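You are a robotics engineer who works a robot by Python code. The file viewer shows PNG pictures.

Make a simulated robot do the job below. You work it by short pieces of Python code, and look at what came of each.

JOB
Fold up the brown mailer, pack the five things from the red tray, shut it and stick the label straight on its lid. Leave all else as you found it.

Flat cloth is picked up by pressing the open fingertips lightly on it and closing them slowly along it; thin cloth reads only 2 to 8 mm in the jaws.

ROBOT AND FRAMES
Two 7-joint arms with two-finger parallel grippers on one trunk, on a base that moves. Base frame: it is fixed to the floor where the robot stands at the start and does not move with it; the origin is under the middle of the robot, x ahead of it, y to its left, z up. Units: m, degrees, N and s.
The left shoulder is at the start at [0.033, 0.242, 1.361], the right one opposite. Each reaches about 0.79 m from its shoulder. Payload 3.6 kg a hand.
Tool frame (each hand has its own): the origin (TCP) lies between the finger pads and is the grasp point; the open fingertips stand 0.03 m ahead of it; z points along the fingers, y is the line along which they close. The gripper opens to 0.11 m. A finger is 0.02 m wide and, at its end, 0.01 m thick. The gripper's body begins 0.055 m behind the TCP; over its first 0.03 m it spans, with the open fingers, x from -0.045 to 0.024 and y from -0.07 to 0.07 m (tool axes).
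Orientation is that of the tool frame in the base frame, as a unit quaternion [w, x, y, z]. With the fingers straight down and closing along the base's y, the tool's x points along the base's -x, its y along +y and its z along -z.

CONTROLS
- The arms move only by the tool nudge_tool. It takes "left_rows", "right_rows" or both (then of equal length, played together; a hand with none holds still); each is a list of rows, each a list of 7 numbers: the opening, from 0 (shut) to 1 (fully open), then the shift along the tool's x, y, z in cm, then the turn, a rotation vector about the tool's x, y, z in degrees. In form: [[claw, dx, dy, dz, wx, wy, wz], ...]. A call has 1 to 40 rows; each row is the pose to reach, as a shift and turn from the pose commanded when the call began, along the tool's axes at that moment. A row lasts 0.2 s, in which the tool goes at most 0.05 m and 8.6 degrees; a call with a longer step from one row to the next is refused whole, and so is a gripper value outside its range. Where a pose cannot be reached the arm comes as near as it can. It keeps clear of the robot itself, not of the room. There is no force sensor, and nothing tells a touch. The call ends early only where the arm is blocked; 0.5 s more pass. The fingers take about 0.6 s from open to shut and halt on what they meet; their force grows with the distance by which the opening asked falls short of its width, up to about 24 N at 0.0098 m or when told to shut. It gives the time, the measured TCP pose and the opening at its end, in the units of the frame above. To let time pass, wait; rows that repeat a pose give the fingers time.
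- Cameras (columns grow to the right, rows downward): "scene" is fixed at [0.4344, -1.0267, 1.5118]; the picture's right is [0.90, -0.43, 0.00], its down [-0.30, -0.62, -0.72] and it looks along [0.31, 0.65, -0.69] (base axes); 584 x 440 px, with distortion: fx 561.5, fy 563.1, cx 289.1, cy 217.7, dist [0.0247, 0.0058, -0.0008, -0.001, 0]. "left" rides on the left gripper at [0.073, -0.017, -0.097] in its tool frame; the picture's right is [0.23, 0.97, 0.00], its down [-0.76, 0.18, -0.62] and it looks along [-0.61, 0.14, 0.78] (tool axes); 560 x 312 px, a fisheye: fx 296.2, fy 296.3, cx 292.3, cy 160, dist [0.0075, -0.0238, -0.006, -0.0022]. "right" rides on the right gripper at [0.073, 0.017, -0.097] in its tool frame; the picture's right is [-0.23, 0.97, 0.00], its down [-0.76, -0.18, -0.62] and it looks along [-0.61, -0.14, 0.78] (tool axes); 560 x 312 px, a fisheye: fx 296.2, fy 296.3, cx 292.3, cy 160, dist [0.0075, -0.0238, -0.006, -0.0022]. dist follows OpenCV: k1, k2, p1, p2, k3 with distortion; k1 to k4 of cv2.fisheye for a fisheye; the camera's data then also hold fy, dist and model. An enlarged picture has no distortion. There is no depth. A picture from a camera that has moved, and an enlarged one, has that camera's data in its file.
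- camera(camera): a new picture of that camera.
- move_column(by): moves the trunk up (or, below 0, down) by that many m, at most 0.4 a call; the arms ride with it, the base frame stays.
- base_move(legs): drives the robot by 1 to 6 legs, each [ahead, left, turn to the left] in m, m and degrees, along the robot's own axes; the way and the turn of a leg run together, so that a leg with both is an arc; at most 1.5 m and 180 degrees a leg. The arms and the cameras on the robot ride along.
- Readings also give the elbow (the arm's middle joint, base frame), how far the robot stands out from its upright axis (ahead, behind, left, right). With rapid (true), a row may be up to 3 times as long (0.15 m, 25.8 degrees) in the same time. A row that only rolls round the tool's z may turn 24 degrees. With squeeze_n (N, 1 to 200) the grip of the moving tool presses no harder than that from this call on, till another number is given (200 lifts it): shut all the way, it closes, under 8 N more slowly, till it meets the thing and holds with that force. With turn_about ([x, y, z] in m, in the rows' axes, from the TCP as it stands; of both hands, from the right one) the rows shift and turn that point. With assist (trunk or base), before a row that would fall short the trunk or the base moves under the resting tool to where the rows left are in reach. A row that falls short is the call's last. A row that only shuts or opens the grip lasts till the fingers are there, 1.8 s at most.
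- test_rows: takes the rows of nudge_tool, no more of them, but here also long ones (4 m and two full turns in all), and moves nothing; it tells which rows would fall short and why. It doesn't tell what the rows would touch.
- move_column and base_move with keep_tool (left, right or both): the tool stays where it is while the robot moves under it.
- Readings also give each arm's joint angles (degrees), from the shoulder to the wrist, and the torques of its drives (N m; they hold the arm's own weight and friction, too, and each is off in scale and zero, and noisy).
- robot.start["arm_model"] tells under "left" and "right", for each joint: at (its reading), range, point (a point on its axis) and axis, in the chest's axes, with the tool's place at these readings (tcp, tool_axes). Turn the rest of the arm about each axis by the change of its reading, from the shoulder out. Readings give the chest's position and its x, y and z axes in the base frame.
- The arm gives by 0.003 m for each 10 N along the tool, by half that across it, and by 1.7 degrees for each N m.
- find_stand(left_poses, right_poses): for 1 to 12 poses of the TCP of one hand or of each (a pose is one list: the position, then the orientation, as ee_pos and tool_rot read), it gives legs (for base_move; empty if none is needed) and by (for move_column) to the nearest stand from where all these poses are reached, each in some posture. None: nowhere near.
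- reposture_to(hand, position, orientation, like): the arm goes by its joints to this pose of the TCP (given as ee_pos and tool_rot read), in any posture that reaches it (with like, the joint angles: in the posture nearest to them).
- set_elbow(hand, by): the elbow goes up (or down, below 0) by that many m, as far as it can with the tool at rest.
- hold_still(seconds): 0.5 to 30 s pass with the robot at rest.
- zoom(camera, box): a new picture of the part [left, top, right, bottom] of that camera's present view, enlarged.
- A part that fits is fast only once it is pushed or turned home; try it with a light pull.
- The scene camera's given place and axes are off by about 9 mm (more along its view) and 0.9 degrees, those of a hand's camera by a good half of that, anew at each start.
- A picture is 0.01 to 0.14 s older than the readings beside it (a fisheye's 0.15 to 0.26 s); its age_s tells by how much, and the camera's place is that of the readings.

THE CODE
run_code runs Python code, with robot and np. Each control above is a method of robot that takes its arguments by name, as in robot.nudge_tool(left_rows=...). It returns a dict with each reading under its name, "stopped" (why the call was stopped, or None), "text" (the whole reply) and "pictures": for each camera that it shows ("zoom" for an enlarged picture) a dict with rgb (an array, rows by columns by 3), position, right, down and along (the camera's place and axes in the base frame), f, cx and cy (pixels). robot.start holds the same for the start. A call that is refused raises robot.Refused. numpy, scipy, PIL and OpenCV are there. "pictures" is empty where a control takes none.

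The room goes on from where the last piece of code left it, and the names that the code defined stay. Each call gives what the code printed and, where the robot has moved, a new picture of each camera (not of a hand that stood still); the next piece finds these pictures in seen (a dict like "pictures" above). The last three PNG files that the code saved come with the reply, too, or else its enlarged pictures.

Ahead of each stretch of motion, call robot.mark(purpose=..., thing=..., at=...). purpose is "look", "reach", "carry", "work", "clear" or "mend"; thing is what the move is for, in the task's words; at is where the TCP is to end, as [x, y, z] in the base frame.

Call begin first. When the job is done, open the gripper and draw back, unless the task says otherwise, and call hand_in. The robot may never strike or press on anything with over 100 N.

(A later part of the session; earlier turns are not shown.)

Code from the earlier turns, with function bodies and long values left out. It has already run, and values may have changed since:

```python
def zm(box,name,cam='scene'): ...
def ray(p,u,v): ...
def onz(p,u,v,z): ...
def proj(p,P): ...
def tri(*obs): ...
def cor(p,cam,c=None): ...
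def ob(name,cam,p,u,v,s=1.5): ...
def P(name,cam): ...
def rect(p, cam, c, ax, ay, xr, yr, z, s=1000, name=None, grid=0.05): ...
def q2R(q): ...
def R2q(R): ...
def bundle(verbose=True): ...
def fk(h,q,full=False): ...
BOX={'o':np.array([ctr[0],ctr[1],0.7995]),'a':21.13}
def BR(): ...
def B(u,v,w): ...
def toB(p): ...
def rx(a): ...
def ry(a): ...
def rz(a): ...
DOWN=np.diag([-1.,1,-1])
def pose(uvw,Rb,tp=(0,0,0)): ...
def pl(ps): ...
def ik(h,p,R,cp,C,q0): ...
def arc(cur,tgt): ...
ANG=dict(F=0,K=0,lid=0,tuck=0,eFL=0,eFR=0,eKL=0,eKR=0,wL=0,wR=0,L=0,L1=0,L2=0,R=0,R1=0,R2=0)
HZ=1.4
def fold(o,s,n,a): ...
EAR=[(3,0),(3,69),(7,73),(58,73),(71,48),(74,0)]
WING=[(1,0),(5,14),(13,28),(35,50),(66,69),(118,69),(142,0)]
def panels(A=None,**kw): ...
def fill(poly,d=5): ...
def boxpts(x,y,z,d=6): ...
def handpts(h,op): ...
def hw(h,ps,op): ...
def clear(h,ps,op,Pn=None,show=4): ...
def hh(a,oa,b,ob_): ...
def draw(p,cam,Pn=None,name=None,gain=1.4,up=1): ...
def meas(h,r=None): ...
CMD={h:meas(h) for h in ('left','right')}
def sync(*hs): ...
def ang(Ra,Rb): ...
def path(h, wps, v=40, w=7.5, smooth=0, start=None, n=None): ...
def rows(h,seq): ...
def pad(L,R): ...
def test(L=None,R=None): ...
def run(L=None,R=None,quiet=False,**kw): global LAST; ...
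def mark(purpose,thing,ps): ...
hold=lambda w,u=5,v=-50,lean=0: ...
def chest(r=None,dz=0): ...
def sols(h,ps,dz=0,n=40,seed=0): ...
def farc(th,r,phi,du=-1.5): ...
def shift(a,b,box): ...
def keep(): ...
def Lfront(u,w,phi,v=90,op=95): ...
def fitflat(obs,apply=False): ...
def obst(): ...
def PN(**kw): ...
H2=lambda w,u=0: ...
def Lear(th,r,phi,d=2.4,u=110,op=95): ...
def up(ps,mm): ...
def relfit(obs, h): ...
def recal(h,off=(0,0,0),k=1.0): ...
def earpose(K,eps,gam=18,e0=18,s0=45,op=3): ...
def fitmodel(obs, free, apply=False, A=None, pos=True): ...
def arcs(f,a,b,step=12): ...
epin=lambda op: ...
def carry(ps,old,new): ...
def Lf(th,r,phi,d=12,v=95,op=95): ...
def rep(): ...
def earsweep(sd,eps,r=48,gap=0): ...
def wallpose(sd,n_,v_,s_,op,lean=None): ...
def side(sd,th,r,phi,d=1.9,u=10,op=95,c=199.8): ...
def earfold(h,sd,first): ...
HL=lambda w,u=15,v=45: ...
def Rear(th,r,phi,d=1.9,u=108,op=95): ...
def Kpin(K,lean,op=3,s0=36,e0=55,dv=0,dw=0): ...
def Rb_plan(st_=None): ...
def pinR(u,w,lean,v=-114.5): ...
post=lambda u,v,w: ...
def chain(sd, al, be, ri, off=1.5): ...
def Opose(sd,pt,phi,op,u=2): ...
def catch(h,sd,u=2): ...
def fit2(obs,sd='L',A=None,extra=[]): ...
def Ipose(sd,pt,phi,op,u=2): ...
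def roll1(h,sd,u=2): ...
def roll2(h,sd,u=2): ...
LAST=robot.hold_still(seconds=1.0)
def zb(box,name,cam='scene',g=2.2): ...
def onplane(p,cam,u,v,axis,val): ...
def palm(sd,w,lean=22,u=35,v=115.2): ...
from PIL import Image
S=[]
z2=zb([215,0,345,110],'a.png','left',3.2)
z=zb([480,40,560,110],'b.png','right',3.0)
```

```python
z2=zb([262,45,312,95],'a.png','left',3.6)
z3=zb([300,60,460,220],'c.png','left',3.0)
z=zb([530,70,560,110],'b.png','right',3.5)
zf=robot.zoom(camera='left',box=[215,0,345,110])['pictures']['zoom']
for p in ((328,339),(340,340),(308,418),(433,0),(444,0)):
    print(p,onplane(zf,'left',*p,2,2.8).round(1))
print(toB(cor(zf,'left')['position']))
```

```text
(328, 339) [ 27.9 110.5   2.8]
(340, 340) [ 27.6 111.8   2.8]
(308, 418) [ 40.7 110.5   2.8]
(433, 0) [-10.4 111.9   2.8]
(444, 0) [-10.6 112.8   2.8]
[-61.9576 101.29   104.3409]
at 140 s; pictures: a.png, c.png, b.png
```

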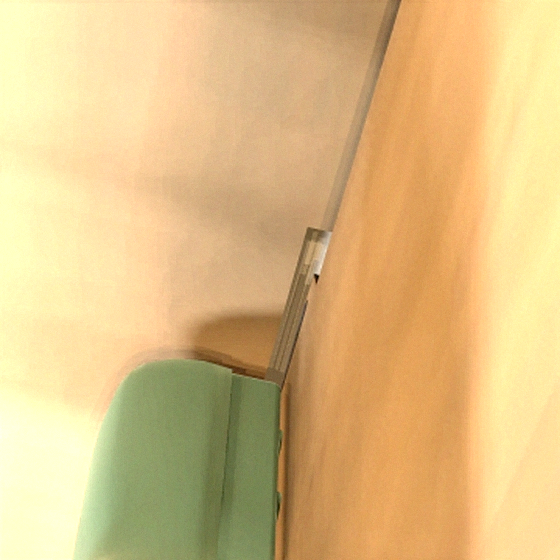

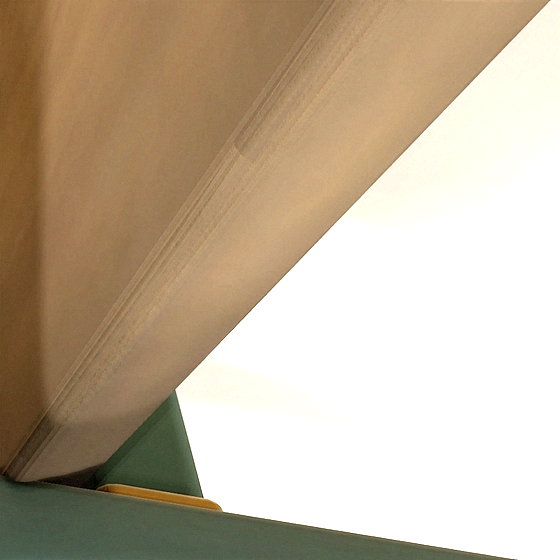

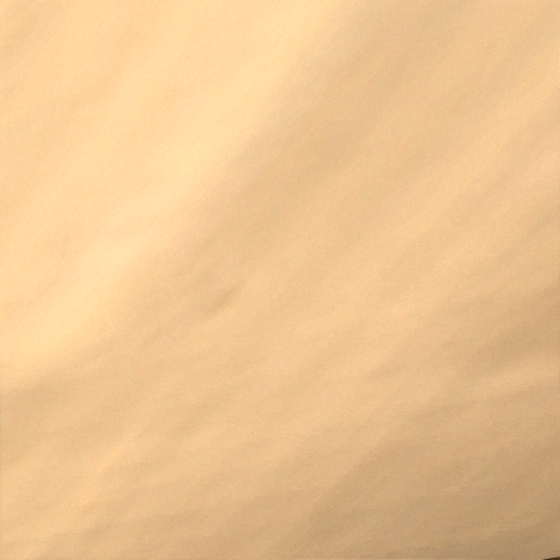

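```python
r=robot.camera(camera='right')['pictures']['right']
im=np.clip(255*(r['rgb']/255.*3.5)**0.85,0,255).astype(np.uint8)[95:160,500:560]
Image.fromarray(im).resize((720,780),Image.BICUBIC).save('a.png')
c=cor(r,'right')
print(proj(c,np.array([B(76,110,2.8),B(55,110,2.8),B(26,110,2.8),B(76,110,40)])))
z=zb([520,105,560,145],'b.png','right',3.5)
z=zb([500,90,560,150],'c.png','right',3.5)
```

```text
[[567.6686 119.8095]
 [575.8374 102.2395]
 [586.1352  75.5242]
 [587.7187 154.3965]]
at 140 s; pictures: a.png, b.png, c.png
```

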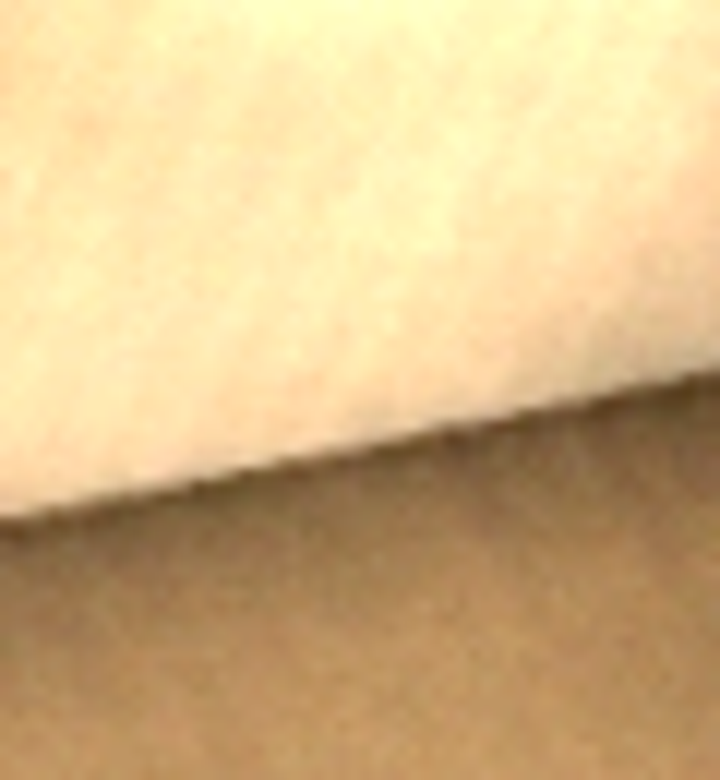

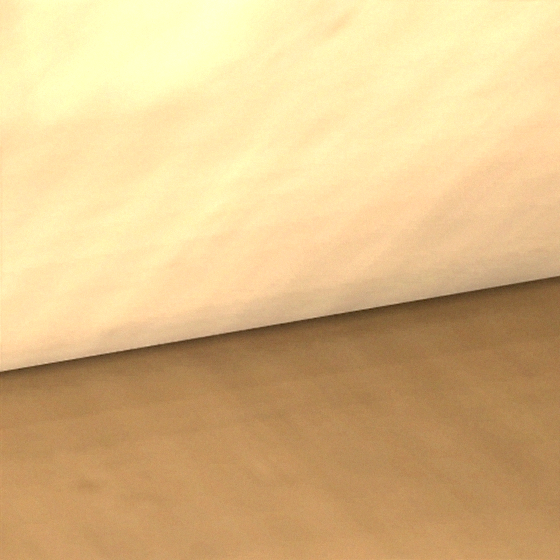

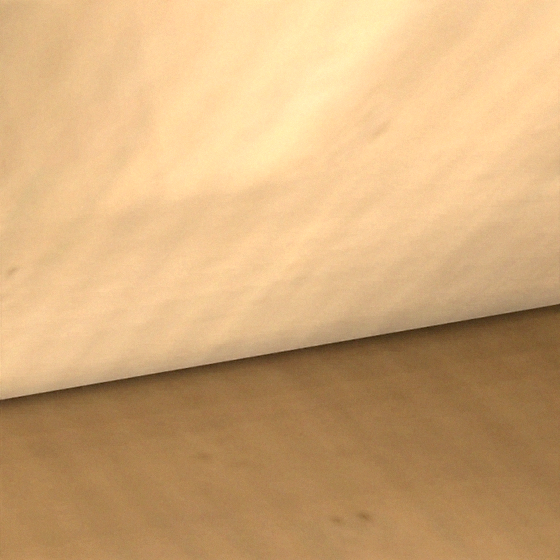

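```python
S=[(*palm(1,31,22,34,v),op) for op,v in ((10,115.5),(15.5,113),(15.5,113),(15.5,113))]
mark('work','left inner wall: check that the tabs hold',S[-1])
run(L=S)
z2=zb([262,45,312,95],'a.png','left',3.6)
z3=zb([220,40,380,220],'c.png','left',3.0)
```

```text
left tcp [ 33.6 114.5  38. ] err [-0.4  1.5  7. ] rot [-0.   0.7 -0.4] op 15.6 q [94, 26, -125, 111, 66, -70, 120] tq [6.36, 0.63, 1.26, 1.61, 0.17, 0.49, -0.15] elb [-73. 354. 374.]
right tcp [  12.1 -115.9   34.8] err [-1.1  0.7  7.7] rot [ 0.2 -0.9 -0.4] op 2.7 q [66, 34, -92, 114, 75, -99, 117] tq [4.69, 2.5, -0.7, -0.69, 1.04, -0.19, -0.19] elb [ -80. -398.  264.]
t 140.6 chest [0.246, -0.3921, 1.2096] stopped None
at 141 s; pictures: scene, left, a.png, c.png
```

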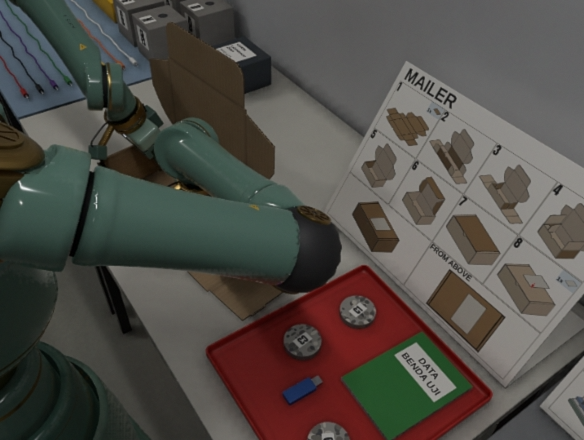

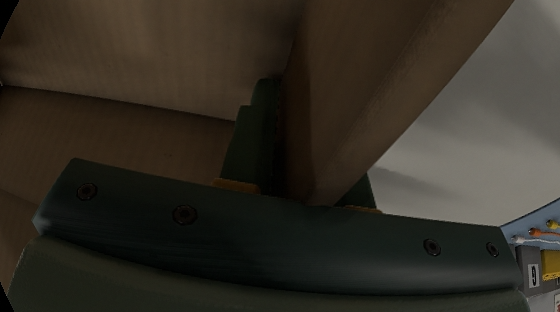

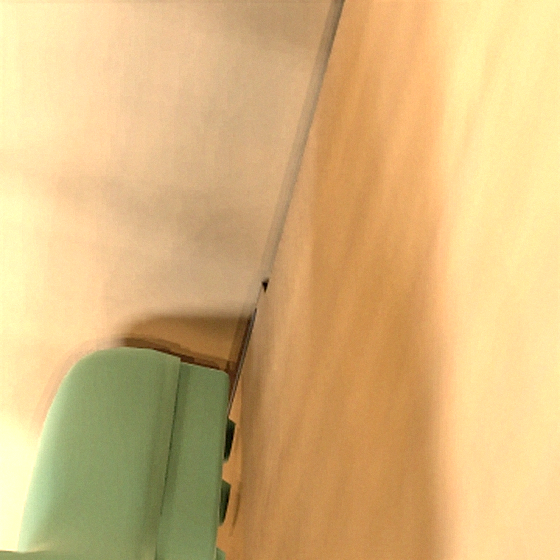

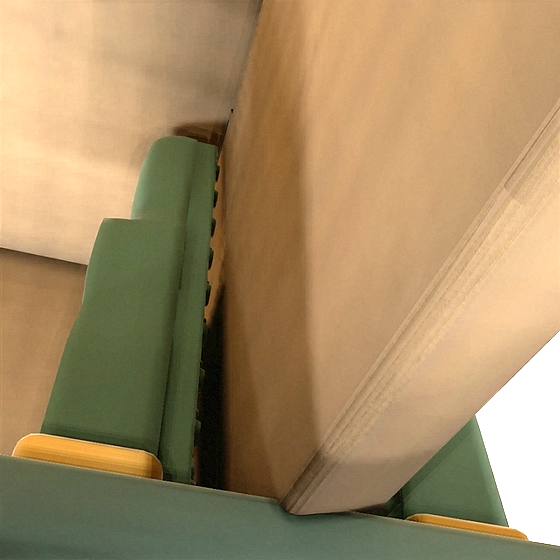

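```python
def palm2(sd,w,roll,lean=22,u=34,v=113,vp=114.5):
    Rr=rx(sd*roll);piv=np.array([0,sd*vp,w+42.]);p=np.array([u,sd*v,w])
    return pose(piv+Rr@(p-piv),Rr@ry(-lean)@DOWN)
S=[(*palm2(1,w,ro),15.5) for w,ro in ((33,1.5),(33,3.2),(33,5),(33,6.5),(32.5,7.5),(31,8),(29,8),(28,8),(28,8),(28,8))]
test(L=S)
mark('work','left inner wall: press the tabs into the slots',S[-1])
run(L=S)
z2=zb([262,45,312,95],'a.png','left',3.6)
z3=zb([220,40,380,220],'c.png','left',3.0)
```

```text
every row is in reach
left tcp [ 33.5 116.4  38.2] err [-0.5 -2.5 10. ] rot [-1.4  0.3 -0.7] op 16.7 q [93, 23, -124, 110, 71, -79, 121] tq [4.95, 2.96, -1.95, 0.03, 0.64, -0.6, -0.02] elb [-64. 335. 367.]
right tcp [  12.1 -116.    34.8] err [-1.1  0.6  7.7] rot [ 0.3 -0.9 -0.4] op 2.7 q [66, 34, -92, 114, 75, -99, 117] tq [4.58, 4.17, -1.24, -0.17, 1.21, -0.31, -0.11] elb [ -81. -397.  266.]
t 142.7 chest [0.2471, -0.3933, 1.2103] stopped None
at 143 s; pictures: scene, left, a.png, c.png
```

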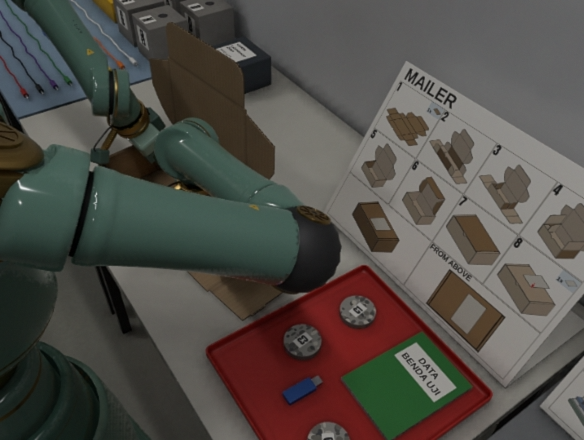

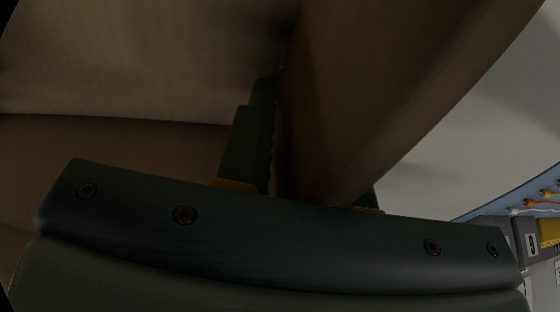

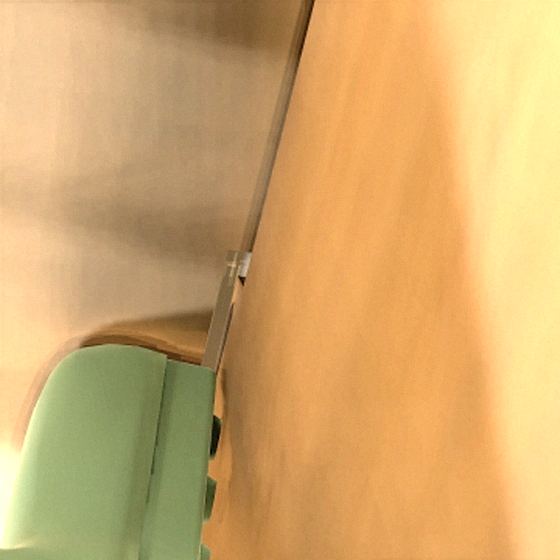

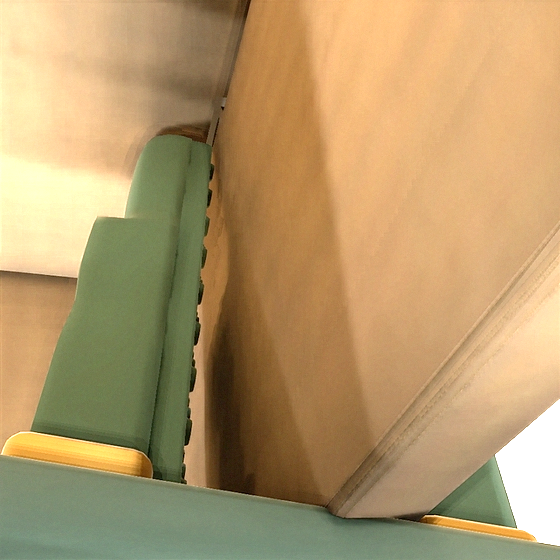

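```python
S=[(*palm2(1,w,ro),15.5) for w,ro in ((28.5,5.5),(29.5,3),(31,0.5),(32,-1),(32,-1),(32,-1))]
mark('work','left inner wall: check that the tabs hold',S[-1])
run(L=S)
z2=zb([262,45,312,95],'a.png','left',3.6)
z3=zb([220,40,380,220],'c.png','left',3.0)
```

```text
left tcp [ 35.  111.7  37.8] err [ 1.  -0.6  5.8] rot [0.2 0.4 0.2] op 16.0 q [91, 27, -122, 111, 66, -72, 119] tq [8.57, 1.53, 1.79, 1.28, -0.41, -0.23, -0.19] elb [-76. 356. 363.]
right tcp [  12.1 -116.    34.8] err [-1.1  0.6  7.7] rot [ 0.3 -0.8 -0.4] op 2.7 q [66, 34, -92, 114, 75, -99, 117] tq [4.6, 3.52, -0.59, -0.69, 1.02, -0.25, -0.17] elb [ -81. -397.  266.]
t 144.3 chest [0.2475, -0.3928, 1.2102] stopped None
at 144 s; pictures: scene, left, a.png, c.png
```

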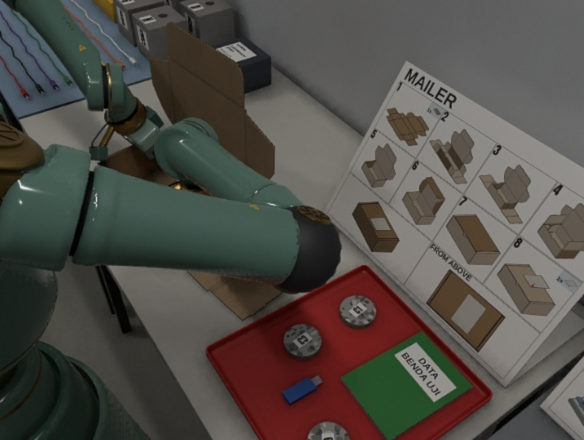

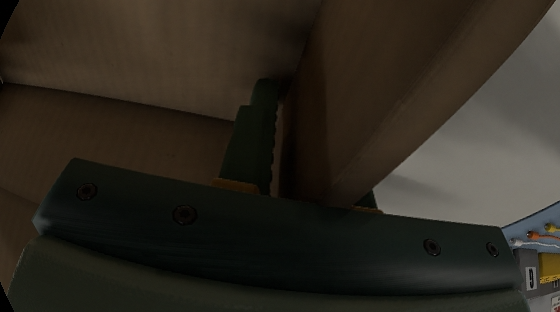

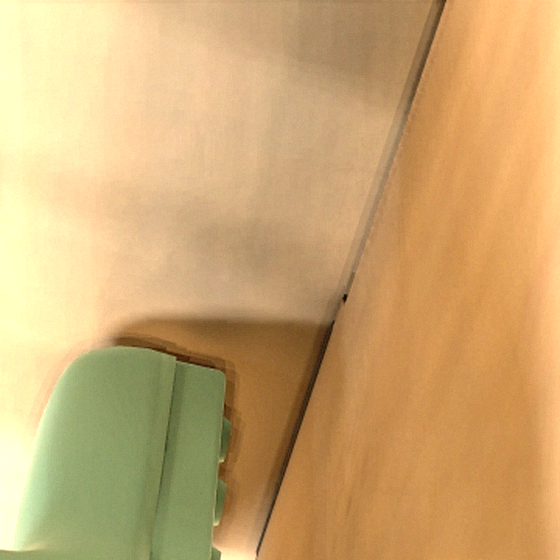

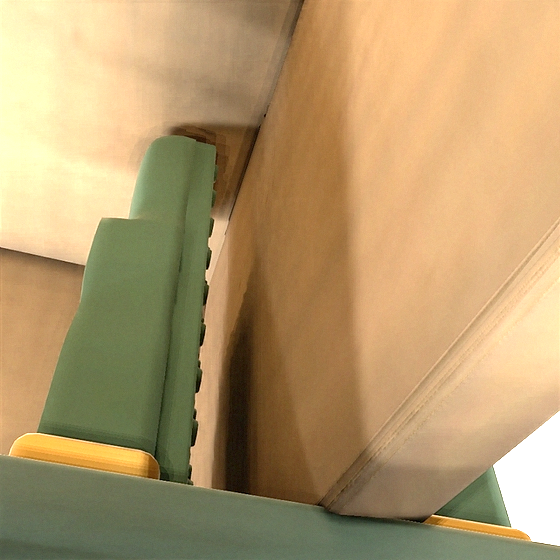

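```python
ANG.update(L=90,L1=90,L2=90,F=86)
pr=robot.camera(camera='right')['pictures']['right'];pl=robot.camera(camera='left')['pictures']['left']
draw(pr,'right',PN(),'a.png',2.2,2);draw(pl,'left',PN(),'b.png',2.5,2)
zs=zm([170,250,300,340],'c.png');draw(zs,'scene',PN(),'c.png',1.5)
```

```text
at 144 s; pictures: a.png, b.png, c.png
```

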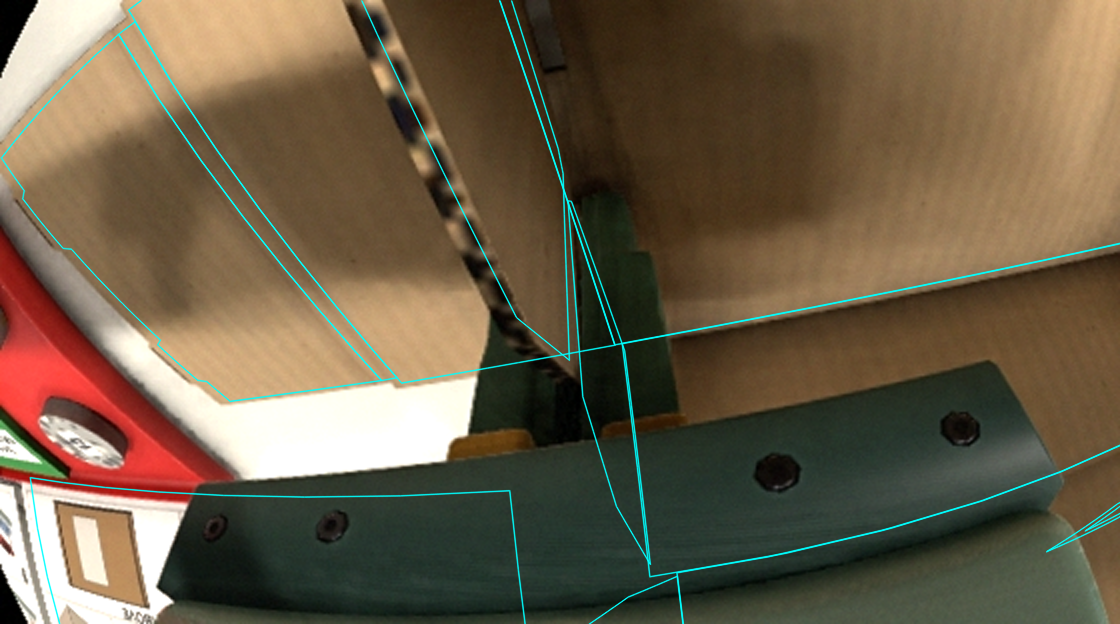

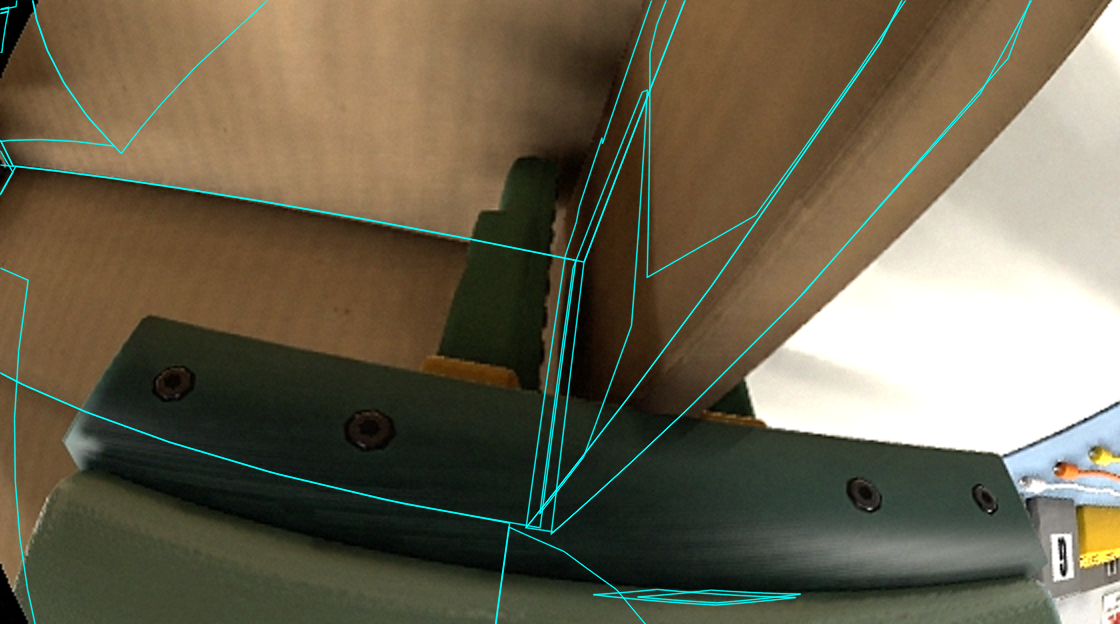

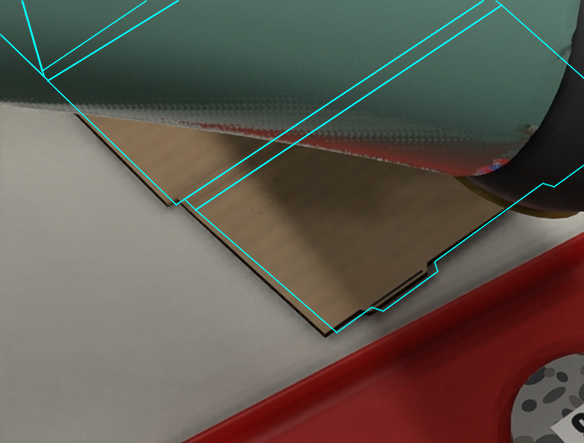

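```python
zs=zm([190,250,380,400],'c.png')
ps=robot.camera(camera='scene')['pictures']['scene']
for w in (15,20,25,30):
    print(w,[onplane(ps,'scene',*p,2,w).round(0) for p in ((212,346),(285,308),(361,267))])
zr=zb([0,90,140,260],'a.png','right',2.2)
```

```text
15 [array([-141., -288.,   15.]), array([ -17., -310.,   15.]), array([ 132., -334.,   15.])]
20 [array([-143., -291.,   20.]), array([ -20., -313.,   20.]), array([ 128., -336.,   20.])]
25 [array([-144., -294.,   25.]), array([ -22., -316.,   25.]), array([ 125., -339.,   25.])]
30 [array([-146., -297.,   30.]), array([ -25., -318.,   30.]), array([ 121., -341.,   30.])]
at 144 s; pictures: c.png, a.png
```

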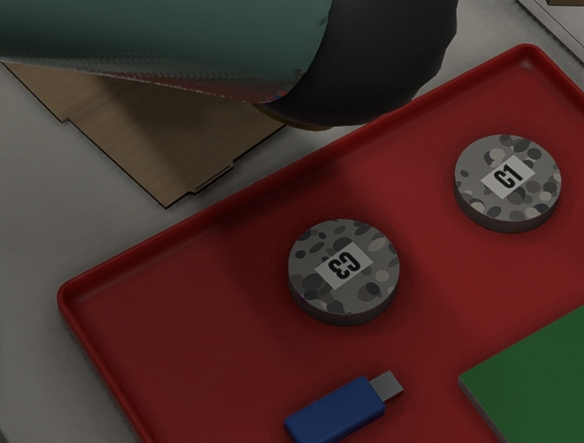

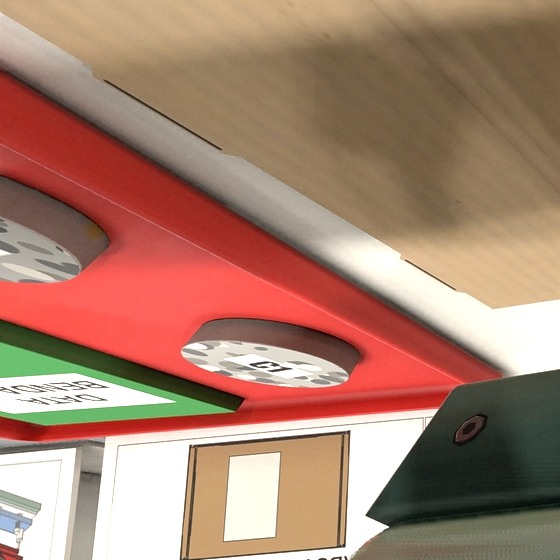

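```python
PIV=np.array([0,120.5,0.])
def tiltpose(ps,t):
    Rr=rx(-t);p=toB(ps[0]);return B(*(PIV+Rr@(p-PIV))),BR()@Rr@BR().T@ps[1]
def PT(t,**kw):
    d={k:(v-PIV)@rx(-t).T+PIV for k,v in panels(**kw).items()};d.update(obst())
    d['rim']=np.array([[-143,-288,20],[128,-333,20],[128,-340,20],[-143,-295,20.]]);return d
def tip(sd,v,w,phi,op,u=2): return Opose(sd,(0,v,w),phi,op,u)
HL=palm(1,34.5,22,34,115.6)
r0=meas('right');Rr0=CMD['right'][1]
SR=path('right',[((CMD['right'][0]+[0,0,0.009],Rr0),0,9),((CMD['right'][0]+[0,0,0.011],Rr0),24,4),(pose((0,-116,118),ry(-11)@DOWN),26,28),(tip(-1,-215,105,12,70),70,30),(tip(-1,-288,75,30,92),92,28),(tip(-1,-292,40,38,92),92,18)],smooth=0.6)
n=len(SR);print(n)
tl=np.clip((np.arange(n)-(n-8))/5.,0,1)*8
SL=[(*palm(1,33,22,34,114),11.)]+[(*tiltpose(HL,t),5.3) for t in tl[1:]]
test(SL,SR)
for i in range(n):
    print(i,toB(SR[i][0]).round(0),round(SR[i][2]),tl[i].round(1),clear('right',SR[i][:2],SR[i][2],PT(tl[i]),2),hh(SL[i][:2],SL[i][2],SR[i][:2],SR[i][2]))
```

```text
12
every row is in reach
0 [  13. -117.   35.] 6 0.0 [(0.4, 'f+', 'eKR'), (0.7, 'f+', 'base')] 110.5
1 [  12. -117.   47.] 22 0.0 [(8.6, 'f+', 'eKR'), (9.3, 'f+', 'eFR')] 112.1
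2 [   8. -116.   73.] 25 0.0 [(10.3, 'f+', 'eKR'), (11.6, 'f+', 'eFR')] 111.9
3 [   3. -116.  100.] 26 0.0 [(11.6, 'f+', 'eKR'), (12.6, 'f-', 'eKR')] 113.6
4 [   1. -127.  120.] 32 0.0 [(23.4, 'f+', 'eKR'), (23.8, 'f+', 'eFR')] 130.8
5 [   1. -153.  130.] 49 1.6 [(28.9, 'f+', 'eKR'), (29.5, 'f+', 'eFR')] 167.5
6 [   2. -181.  138.] 65 3.2 [(37.7, 'body', 'wR'), (40.5, 'f+', 'eKR')] 194.7
7 [   2. -208.  137.] 76 4.8 [(47.4, 'body', 'wR'), (54.7, 'f+', 'eKR')] 217.9
8 [   2. -234.  131.] 84 6.4 [(35.8, 'f-', 'R2'), (71.8, 'body', 'wR')] 242.5
9 [   2. -258.  123.] 90 8.0 [(18.9, 'f-', 'R2'), (51.8, 'f-', 'rim')] 265.1
10 [   2. -268.  109.] 92 8.0 [(15.1, 'f-', 'R2'), (33.2, 'f-', 'rim')] 273.8
11 [   2. -274.   92.] 92 8.0 [(15.9, 'f-', 'rim'), (23.5, 'f-', 'R2')] 279.1
at 144 s; pictures: scene
```

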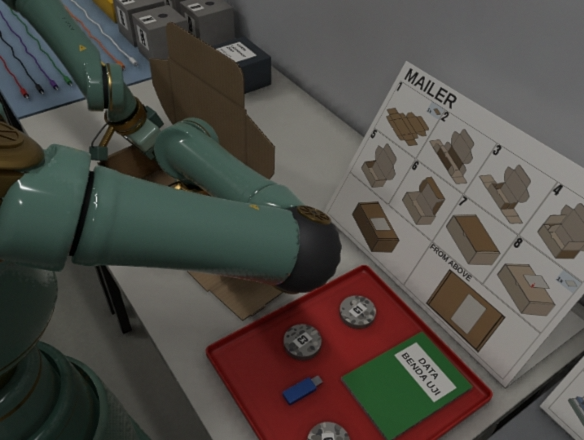

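```python
p0=CMD['right'][0]
SR=[(p0+[0,0,0.005],Rr0,0.),(p0+[0,0,0.009],Rr0,14.),(p0+[0,0,0.012],Rr0,24.)]
SR+=path('right',[((p0+[0,0,0.025],Rr0),25,13),(pose((0,-116,118),ry(-11)@DOWN),26,28),(tip(-1,-215,108,12,70),70,30),(tip(-1,-290,80,30,92),92,28),(tip(-1,-292,42,38,92),92,16)],smooth=0.6,start=SR[-1])
SR.append(SR[-1]);n=len(SR)
tl=np.clip((np.arange(n)-(n-9))/6.,0,1)*8
SL=[(*palm(1,33,22,34,114.3),10.)]+[(*tiltpose(HL,t),5.3) for t in tl[1:]]
mark('reach','right side flap of the mailer',SR[-1])
run(SL,SR)
pr=LAST['pictures']['right'];draw(pr,'right',PT(8),'a.png',1.8,2)
zs=zm([80,110,330,340],'c.png');draw(zs,'scene',PT(8),'c.png',1.5)
z3=zb([220,40,380,220],'b.png','left',3.0)
```

```text
left tcp [ 35.3 121.   36.5] err [1.3 0.5 1.7] rot [ 0.5  0.4 -0.2] op 9.3 q [90, 34, -120, 113, 60, -64, 115] tq [8.96, 0.51, 3.47, 1.61, -0.07, 0.3, -0.17] elb [-94. 389. 360.]
right tcp [   0.8 -275.    91.4] err [-1.2 -0.7 -2.6] rot [ 0.2 -0.1  0.2] op 92.4 q [51, 74, -69, 111, 123, -60, 39] tq [8.84, 7.14, 5.95, 1.52, 0.46, 0.2, -0.03] elb [-221. -553.  337.]
t 148.4 chest [0.2479, -0.3922, 1.2123] stopped None
Traceback (most recent call last):
  File "code125", line 10, in <module>
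    pr=LAST['pictures']['right'];draw(pr,'right',PT(8),'a.png',1.8,2)
       ~~~~~~~~~~~~~~~~^^^^^^^^^
KeyError: 'right'
at 148 s; pictures: scene, right, left
```

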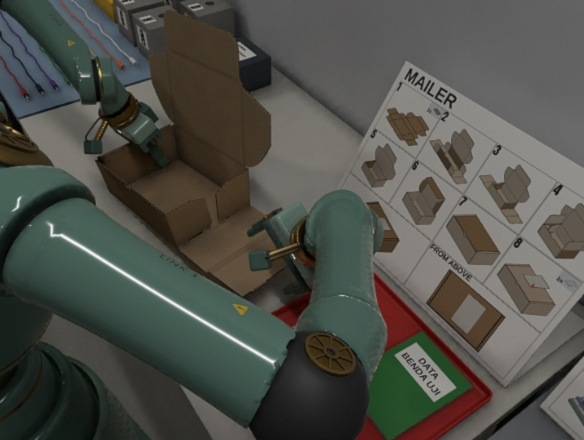

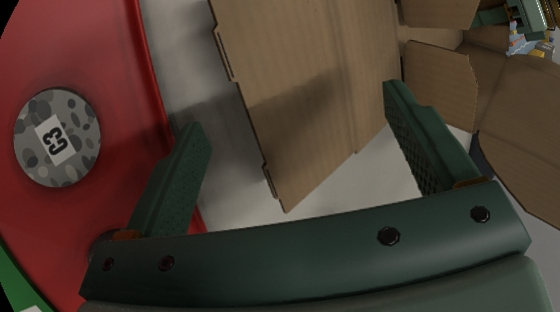

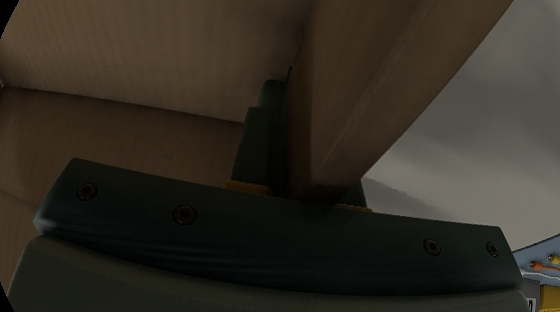

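```python
pr=robot.camera(camera='right')['pictures']['right'];draw(pr,'right',PT(8),'a.png',1.6,2)
zs=zm([80,110,330,340],'c.png');draw(zs,'scene',PT(8),'c.png',1.5)
z3=zb([380,0,560,150],'b.png','right',2.0)
```

```text
at 148 s; pictures: a.png, c.png, b.png
```

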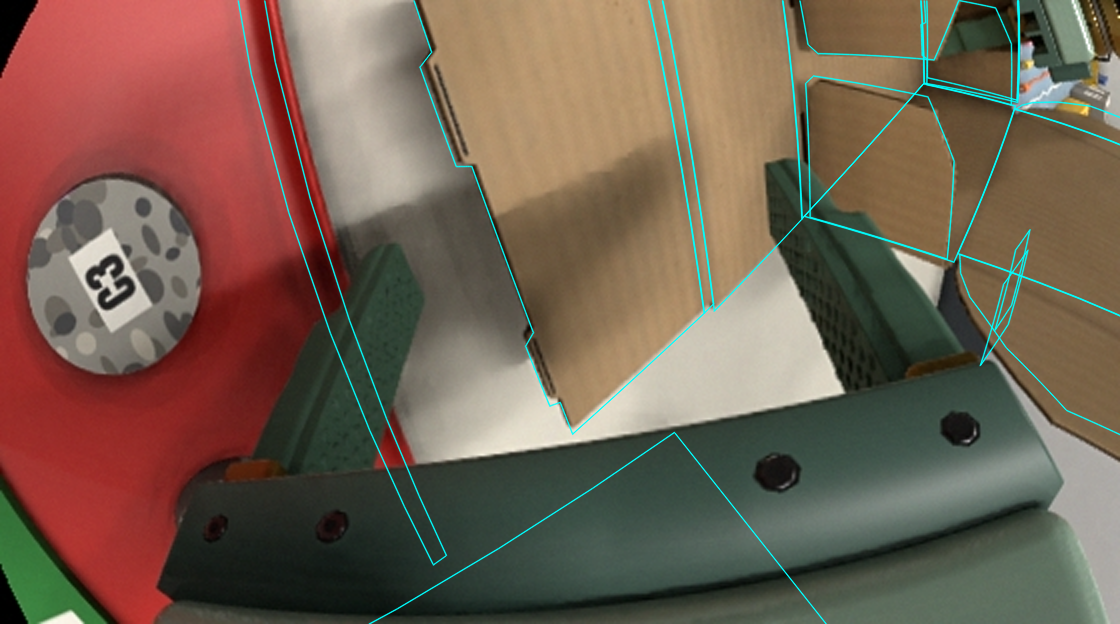

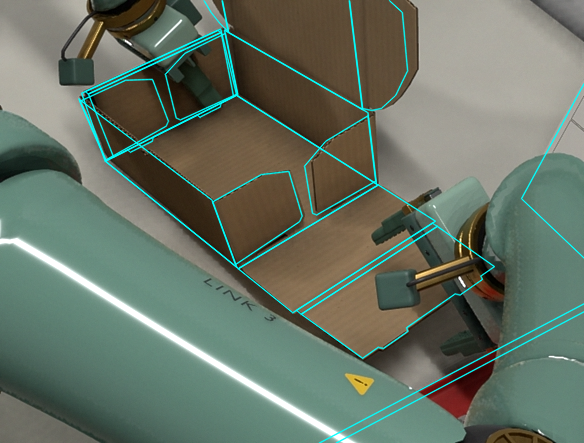

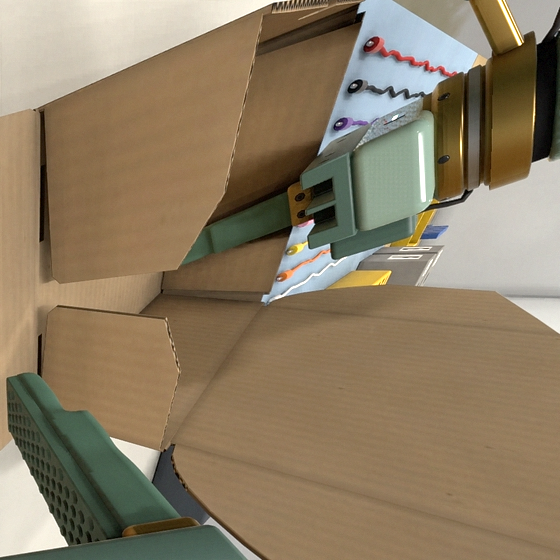

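```python
ANG.update(K=84.5,F=86)
def edge_tip(x,t,d=40,phi=42):
    e=chain(-1,x,x,74.6);e=PIV+rx(-t)@(e-PIV);a=np.radians(phi)
    return e+d*np.array([0,np.sin(a),-np.cos(a)])
SR=path('right',[(tip(-1,-275,32,41,92),92,16),(tip(-1,-248,23,42,92),92,16)],smooth=0.5)
TT=[8]*len(SR);AA=[(0,0)]*len(SR)
for x,t in ((3,7.5),(8,6),(13,4),(18,2),(23,0.5)):
    SR.append((*Opose(-1,edge_tip(x,t),42,92),92.));TT.append(t);AA.append((x,x))
W=((27,28,33,42,88),(40,34,30,39,80),(56,38,30,36,75),(72,42,30,32,70),(88,48,31,28,68),(89.5,66,33,22,66))
prev=(23,23)
for al,be,ri,ph,op in W:
    s=path('right',[(Opose(-1,chain(-1,al,be,ri),ph,op),op,16)],start=SR[-1])
    for k in range(len(s)): AA.append(tuple(np.array(prev)+(np.array([al,be])-prev)*(k+1)/len(s)))
    SR+=s;TT+=[0]*len(s);prev=(al,be)
SR.append(SR[-1]);TT.append(0);AA.append(AA[-1])
SL=[(*tiltpose(HL,t),5.3) for t in TT]
test(SL,SR)
for i in range(len(SR)):
    print(i,toB(SR[i][0]).round(0),round(SR[i][2]),TT[i],np.round(AA[i]),clear('right',SR[i][:2],SR[i][2],PT(TT[i],R=AA[i][0],R1=AA[i][1]/2,R2=AA[i][1]/2),3))
```

```text
every row is in reach
0 [   2. -262.   86.] 92 8 [0 0] [(16.4, 'f-', 'R2'), (21.4, 'f-', 'rim'), (27.1, 'f-', 'table')]
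1 [   2. -248.   81.] 92 8 [0 0] [(9.6, 'f-', 'R2'), (21.2, 'f-', 'table'), (25.5, 'f-', 'rim')]
2 [   2. -234.   76.] 92 8 [0 0] [(2.3, 'f-', 'R2'), (16.3, 'f-', 'table'), (32.8, 'f-', 'rim')]
3 [   2. -231.   88.] 92 7.5 [3 3] [(0.9, 'f-', 'R2'), (27.7, 'f-', 'table'), (39.6, 'body', 'R2')]
4 [   2. -228.   97.] 92 6 [8 8] [(0.8, 'f-', 'R2'), (37.5, 'f-', 'table'), (39.5, 'body', 'R2')]
5 [   2. -223.  103.] 92 4 [13 13] [(0.6, 'f-', 'R2'), (37.7, 'f-', 'R1'), (39.5, 'body', 'R2')]
6 [   2. -216.  108.] 92 2 [18 18] [(0.4, 'f-', 'R2'), (34.8, 'f-', 'R1'), (39.6, 'body', 'R2')]
7 [   2. -207.  115.] 92 0.5 [23 23] [(0.2, 'f-', 'R2'), (33.3, 'f-', 'R1'), (39.8, 'body', 'R2')]
8 [   2. -200.  119.] 88 0 [27. 28.] [(0.6, 'f-', 'R2'), (31.5, 'f-', 'R1'), (38.0, 'f-', 'R')]
9 [   2. -190.  127.] 84 0 [34. 31.] [(0.5, 'f-', 'R2'), (28.5, 'f-', 'R1'), (35.0, 'f-', 'R')]
10 [   2. -179.  135.] 80 0 [40. 34.] [(0.7, 'f-', 'R2'), (26.8, 'f-', 'R1'), (33.3, 'f-', 'R')]
11 [   2. -169.  140.] 78 0 [45. 35.] [(-0.2, 'f-', 'R2'), (24.7, 'f-', 'R1'), (31.2, 'f-', 'R')]
12 [   2. -160.  145.] 77 0 [51. 37.] [(-0.3, 'f-', 'R2'), (23.7, 'f-', 'R1'), (30.2, 'f-', 'R')]
13 [   2. -150.  150.] 75 0 [56. 38.] [(0.7, 'f-', 'R2'), (23.9, 'f-', 'R1'), (30.4, 'f-', 'R')]
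14 [   2. -139.  151.] 73 0 [61. 39.] [(-0.2, 'f-', 'R2'), (21.9, 'f-', 'R1'), (28.4, 'f-', 'R')]
15 [   2. -128.  153.] 72 0 [67. 41.] [(-0.3, 'f-', 'R2'), (21.1, 'f-', 'R1'), (27.6, 'f-', 'R')]
16 [   2. -117.  155.] 70 0 [72. 42.] [(0.7, 'f-', 'R2'), (21.4, 'f-', 'R1'), (27.9, 'f-', 'R')]
17 [   2. -105.  154.] 69 0 [77. 44.] [(-0.2, 'f-', 'R2'), (19.8, 'f-', 'R1'), (26.2, 'f-', 'R')]
18 [  2. -93. 153.] 69 0 [83. 46.] [(-0.0, 'f-', 'R2'), (19.5, 'f-', 'R1'), (25.3, 'f+', 'R2')]
19 [  2. -81. 151.] 68 0 [88. 48.] [(0.3, 'f-', 'R2'), (20.4, 'f-', 'R1'), (24.3, 'f+', 'R2')]
20 [  2. -73. 146.] 67 0 [89. 57.] [(-0.0, 'f-', 'R2'), (20.4, 'f-', 'R1'), (22.8, 'f+', 'R2')]
21 [  2. -66. 141.] 66 0 [90. 66.] [(0.6, 'f-', 'R2'), (21.7, 'f-', 'R1'), (23.0, 'f+', 'R2')]
22 [  2. -66. 141.] 66 0 [90. 66.] [(0.6, 'f-', 'R2'), (21.7, 'f-', 'R1'), (23.0, 'f+', 'R2')]
at 148 s; pictures: scene
```

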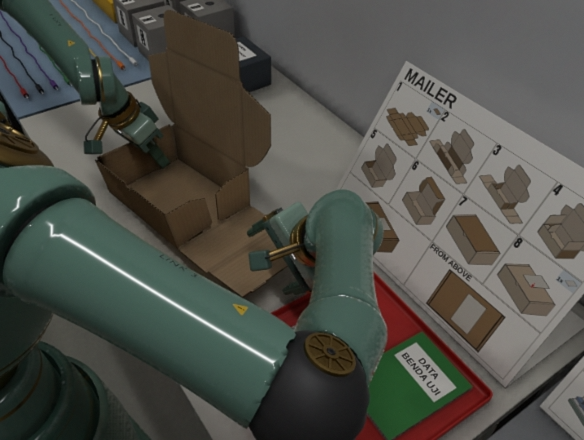

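```python
d=hh(SL[-1][:2],5.3,SR[-1][:2],SR[-1][2]);print(d);assert d>25
mark('work','right side wall of the mailer: fold up',SR[-1])
run(SL,SR)
Pn=PT(0,R=89.5,R1=33,R2=33)
pr=robot.camera(camera='right')['pictures']['right'];draw(pr,'right',Pn,'a.png',1.8,2)
zs=zm([80,90,300,300],'c.png');draw(zs,'scene',Pn,'c.png',1.5)
```

```text
70.4
left tcp [ 35.3 116.8  38.6] err [1.3 1.2 4.1] rot [ 0.1  0.3 -0.2] op 9.3 q [91, 28, -121, 111, 66, -73, 119] tq [9.69, -0.37, 4.05, 1.94, -0.54, 0.4, -0.07] elb [-74. 362. 363.]
right tcp [  0.8 -67.3 140.1] err [-1.2 -1.4 -1. ] rot [-0.7 -0.1 -0.3] op 66.4 q [75, 38, -82, 118, 99, -84, 106] tq [11.51, -0.64, 5.86, 1.67, 0.23, 0.8, -0.07] elb [ -69. -419.  312.]
t 153.6 chest [0.2477, -0.3921, 1.2123] stopped None
at 154 s; pictures: scene, right, left, a.png, c.png
```

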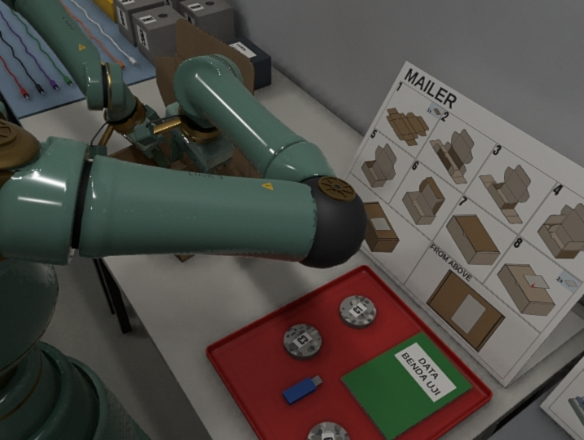

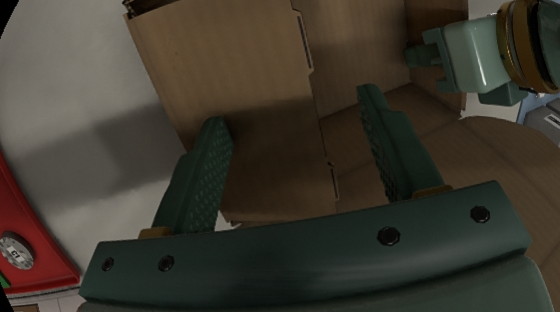

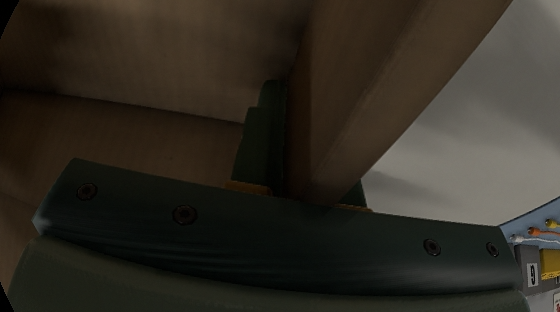

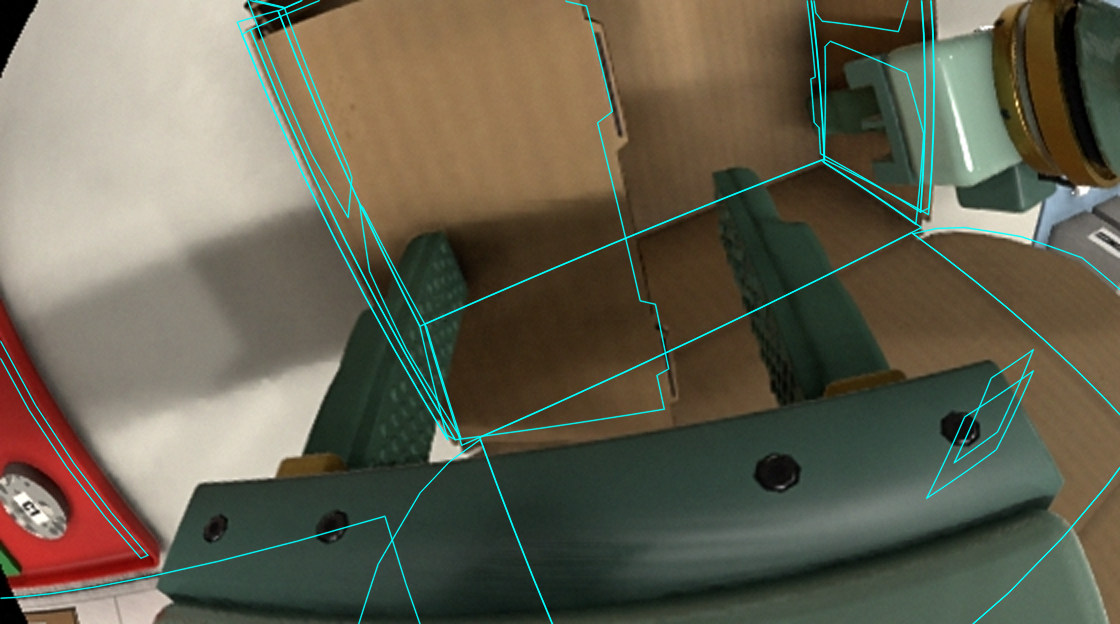

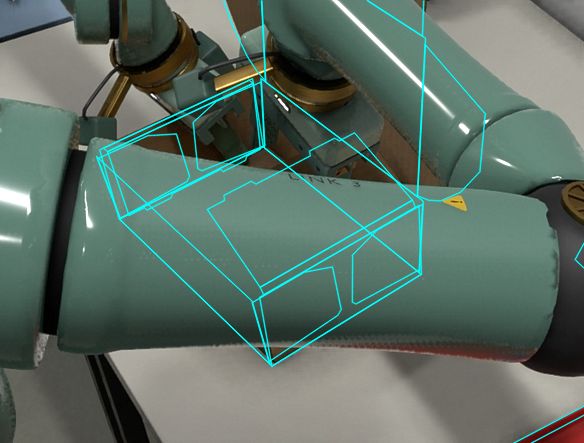

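```python
z1=zb([105,0,175,60],'a.png','right',2.5)
z2=zb([390,30,490,130],'b.png','right',3.0)
z3=zb([200,190,280,250],'c.png','right',3.0)
```

```text
at 154 s; pictures: a.png, b.png, c.png
```

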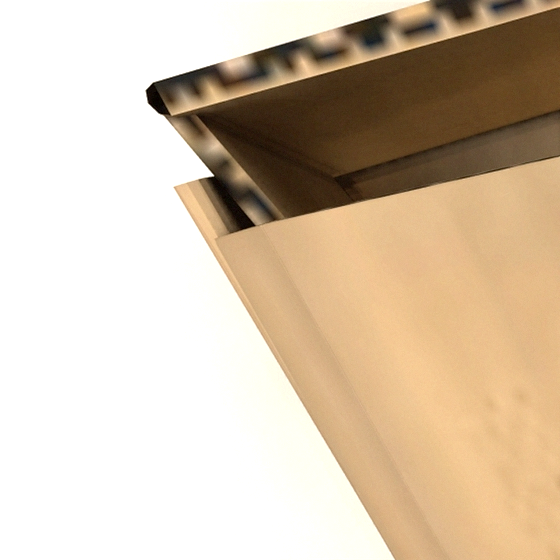

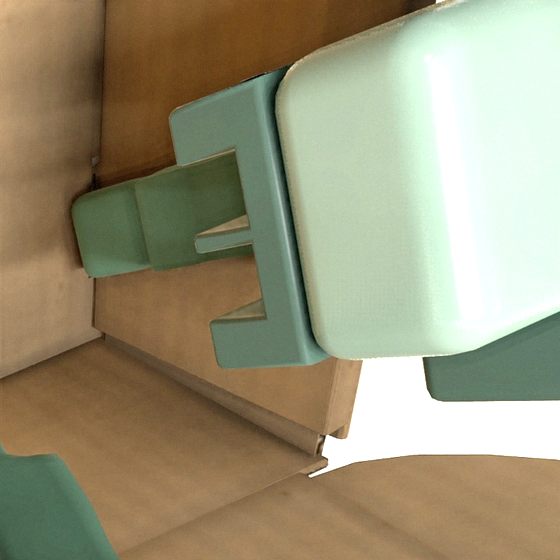

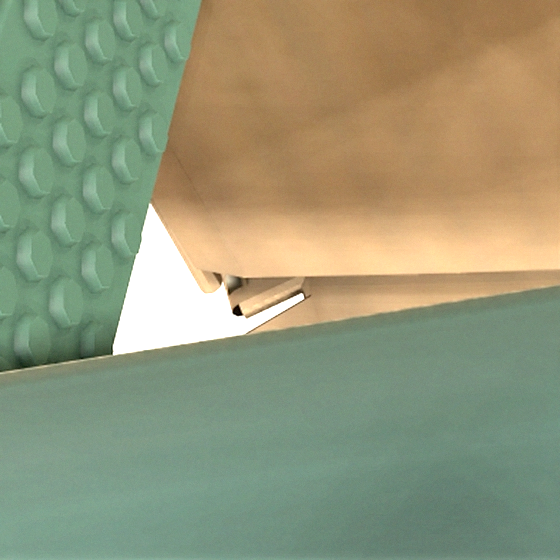

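```python
BOX['o']=B(0.5,1.5,0)
def IP(sd,u,pt,lean,op,dw=0): return pose((u,pt[1],pt[2]+dw),ry(-lean)@DOWN,(0,-sd*op/2,30))
SR=roll1('right',-1)
pt=chain(-1,90,147,53);op=121-abs(pt[1])
SR+=path('right',[(IP(-1,8,pt,5,op,-2),op,8)],start=SR[-1]);SR.append(SR[-1])
test(R=SR);d=min(hh(HL,5.3,s[:2],s[2]) for s in SR[::3]);print(len(SR),d,op);assert d>25
mark('work','right inner wall of the mailer: roll over the ears',SR[-1])
run(R=SR)
Pn=PT(0,R=90,R1=73,R2=74)
pr=robot.camera(camera='right')['pictures']['right'];draw(pr,'right',Pn,'a.png',2.2,2)
z3=zb([160,0,380,220],'c.png','right',3.0)
```

```text
every row is in reach
18 67.6 39.85620298435785
STOPPED time: 157.0
left_ee_pos: [0.579, -0.138, 0.8362]
left_tool_rot: [0.183, -0.151, 0.971, 0.028]
left_opening: 0.0093
left_joint angles: [91.1, 28.1, -121.1, 111.0, 66.4, -72.5, 117.8]
left_joint torques: [9.99, 0.0, 4.21, 2.3, -0.21, 0.21, -0.1]
left_elbow: [0.399, 0.0619, 1.1621]
right_ee_pos: [0.6162, -0.351, 0.9081]
right_tool_rot: [0.009, -0.157, 0.987, -0.02]
right_opening: 0.048
right_joint angles: [84.8, 29.2, -96.4, 111.7, 106.3, -102.3, 119.4]
right_joint torques: [9.33, 0.0, 3.54, 1.15, 0.58, 0.46, 0.01]
right_elbow: [0.6653, -0.6256, 1.1455]
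right joints allow a turn about the tool's z of: [60.0, -300.0]
trunk travel left (down, up): [-0.325, 0.438]
robot x, y, heading: [0.2048, -0.4033, 21.6]
stands out: [0.469, 0.281, 0.438, 0.43]
chest position: [0.2476, -0.392, 1.2118]
chest axes: [[0.9228, 0.3639, -0.1266], [-0.3668, 0.9303, 0.0], [0.1178, 0.0465, 0.9919]]
stopped in row 15 (right hand): the arm was blocked; the commanded pose is now the measured one
left tcp [ 34.8 114.8  37. ] err [1.3 0.7 2.5] rot [-0.   0.7 -0.4] op 9.3 q [91, 28, -121, 111, 66, -72, 118] tq [9.99, 0.0, 4.21, 2.3, -0.21, 0.21, -0.1] elb [-74. 361. 363.]
right tcp [  4.1 -99.2 108.9] err [-1.3  1.9 42.4] rot [-2.4  4.3 -0.1] op 48.0 q [85, 29, -96, 112, 106, -102, 119] tq [9.33, 0.0, 3.54, 1.15, 0.58, 0.46, 0.01] elb [ -34. -375.  346.]
t 157.0 chest [0.2476, -0.392, 1.2118] stopped stopped in row 15 (right hand): the arm was blocked; the commanded pose is now the measured one
at 157 s; pictures: scene, right, a.png, c.png
```

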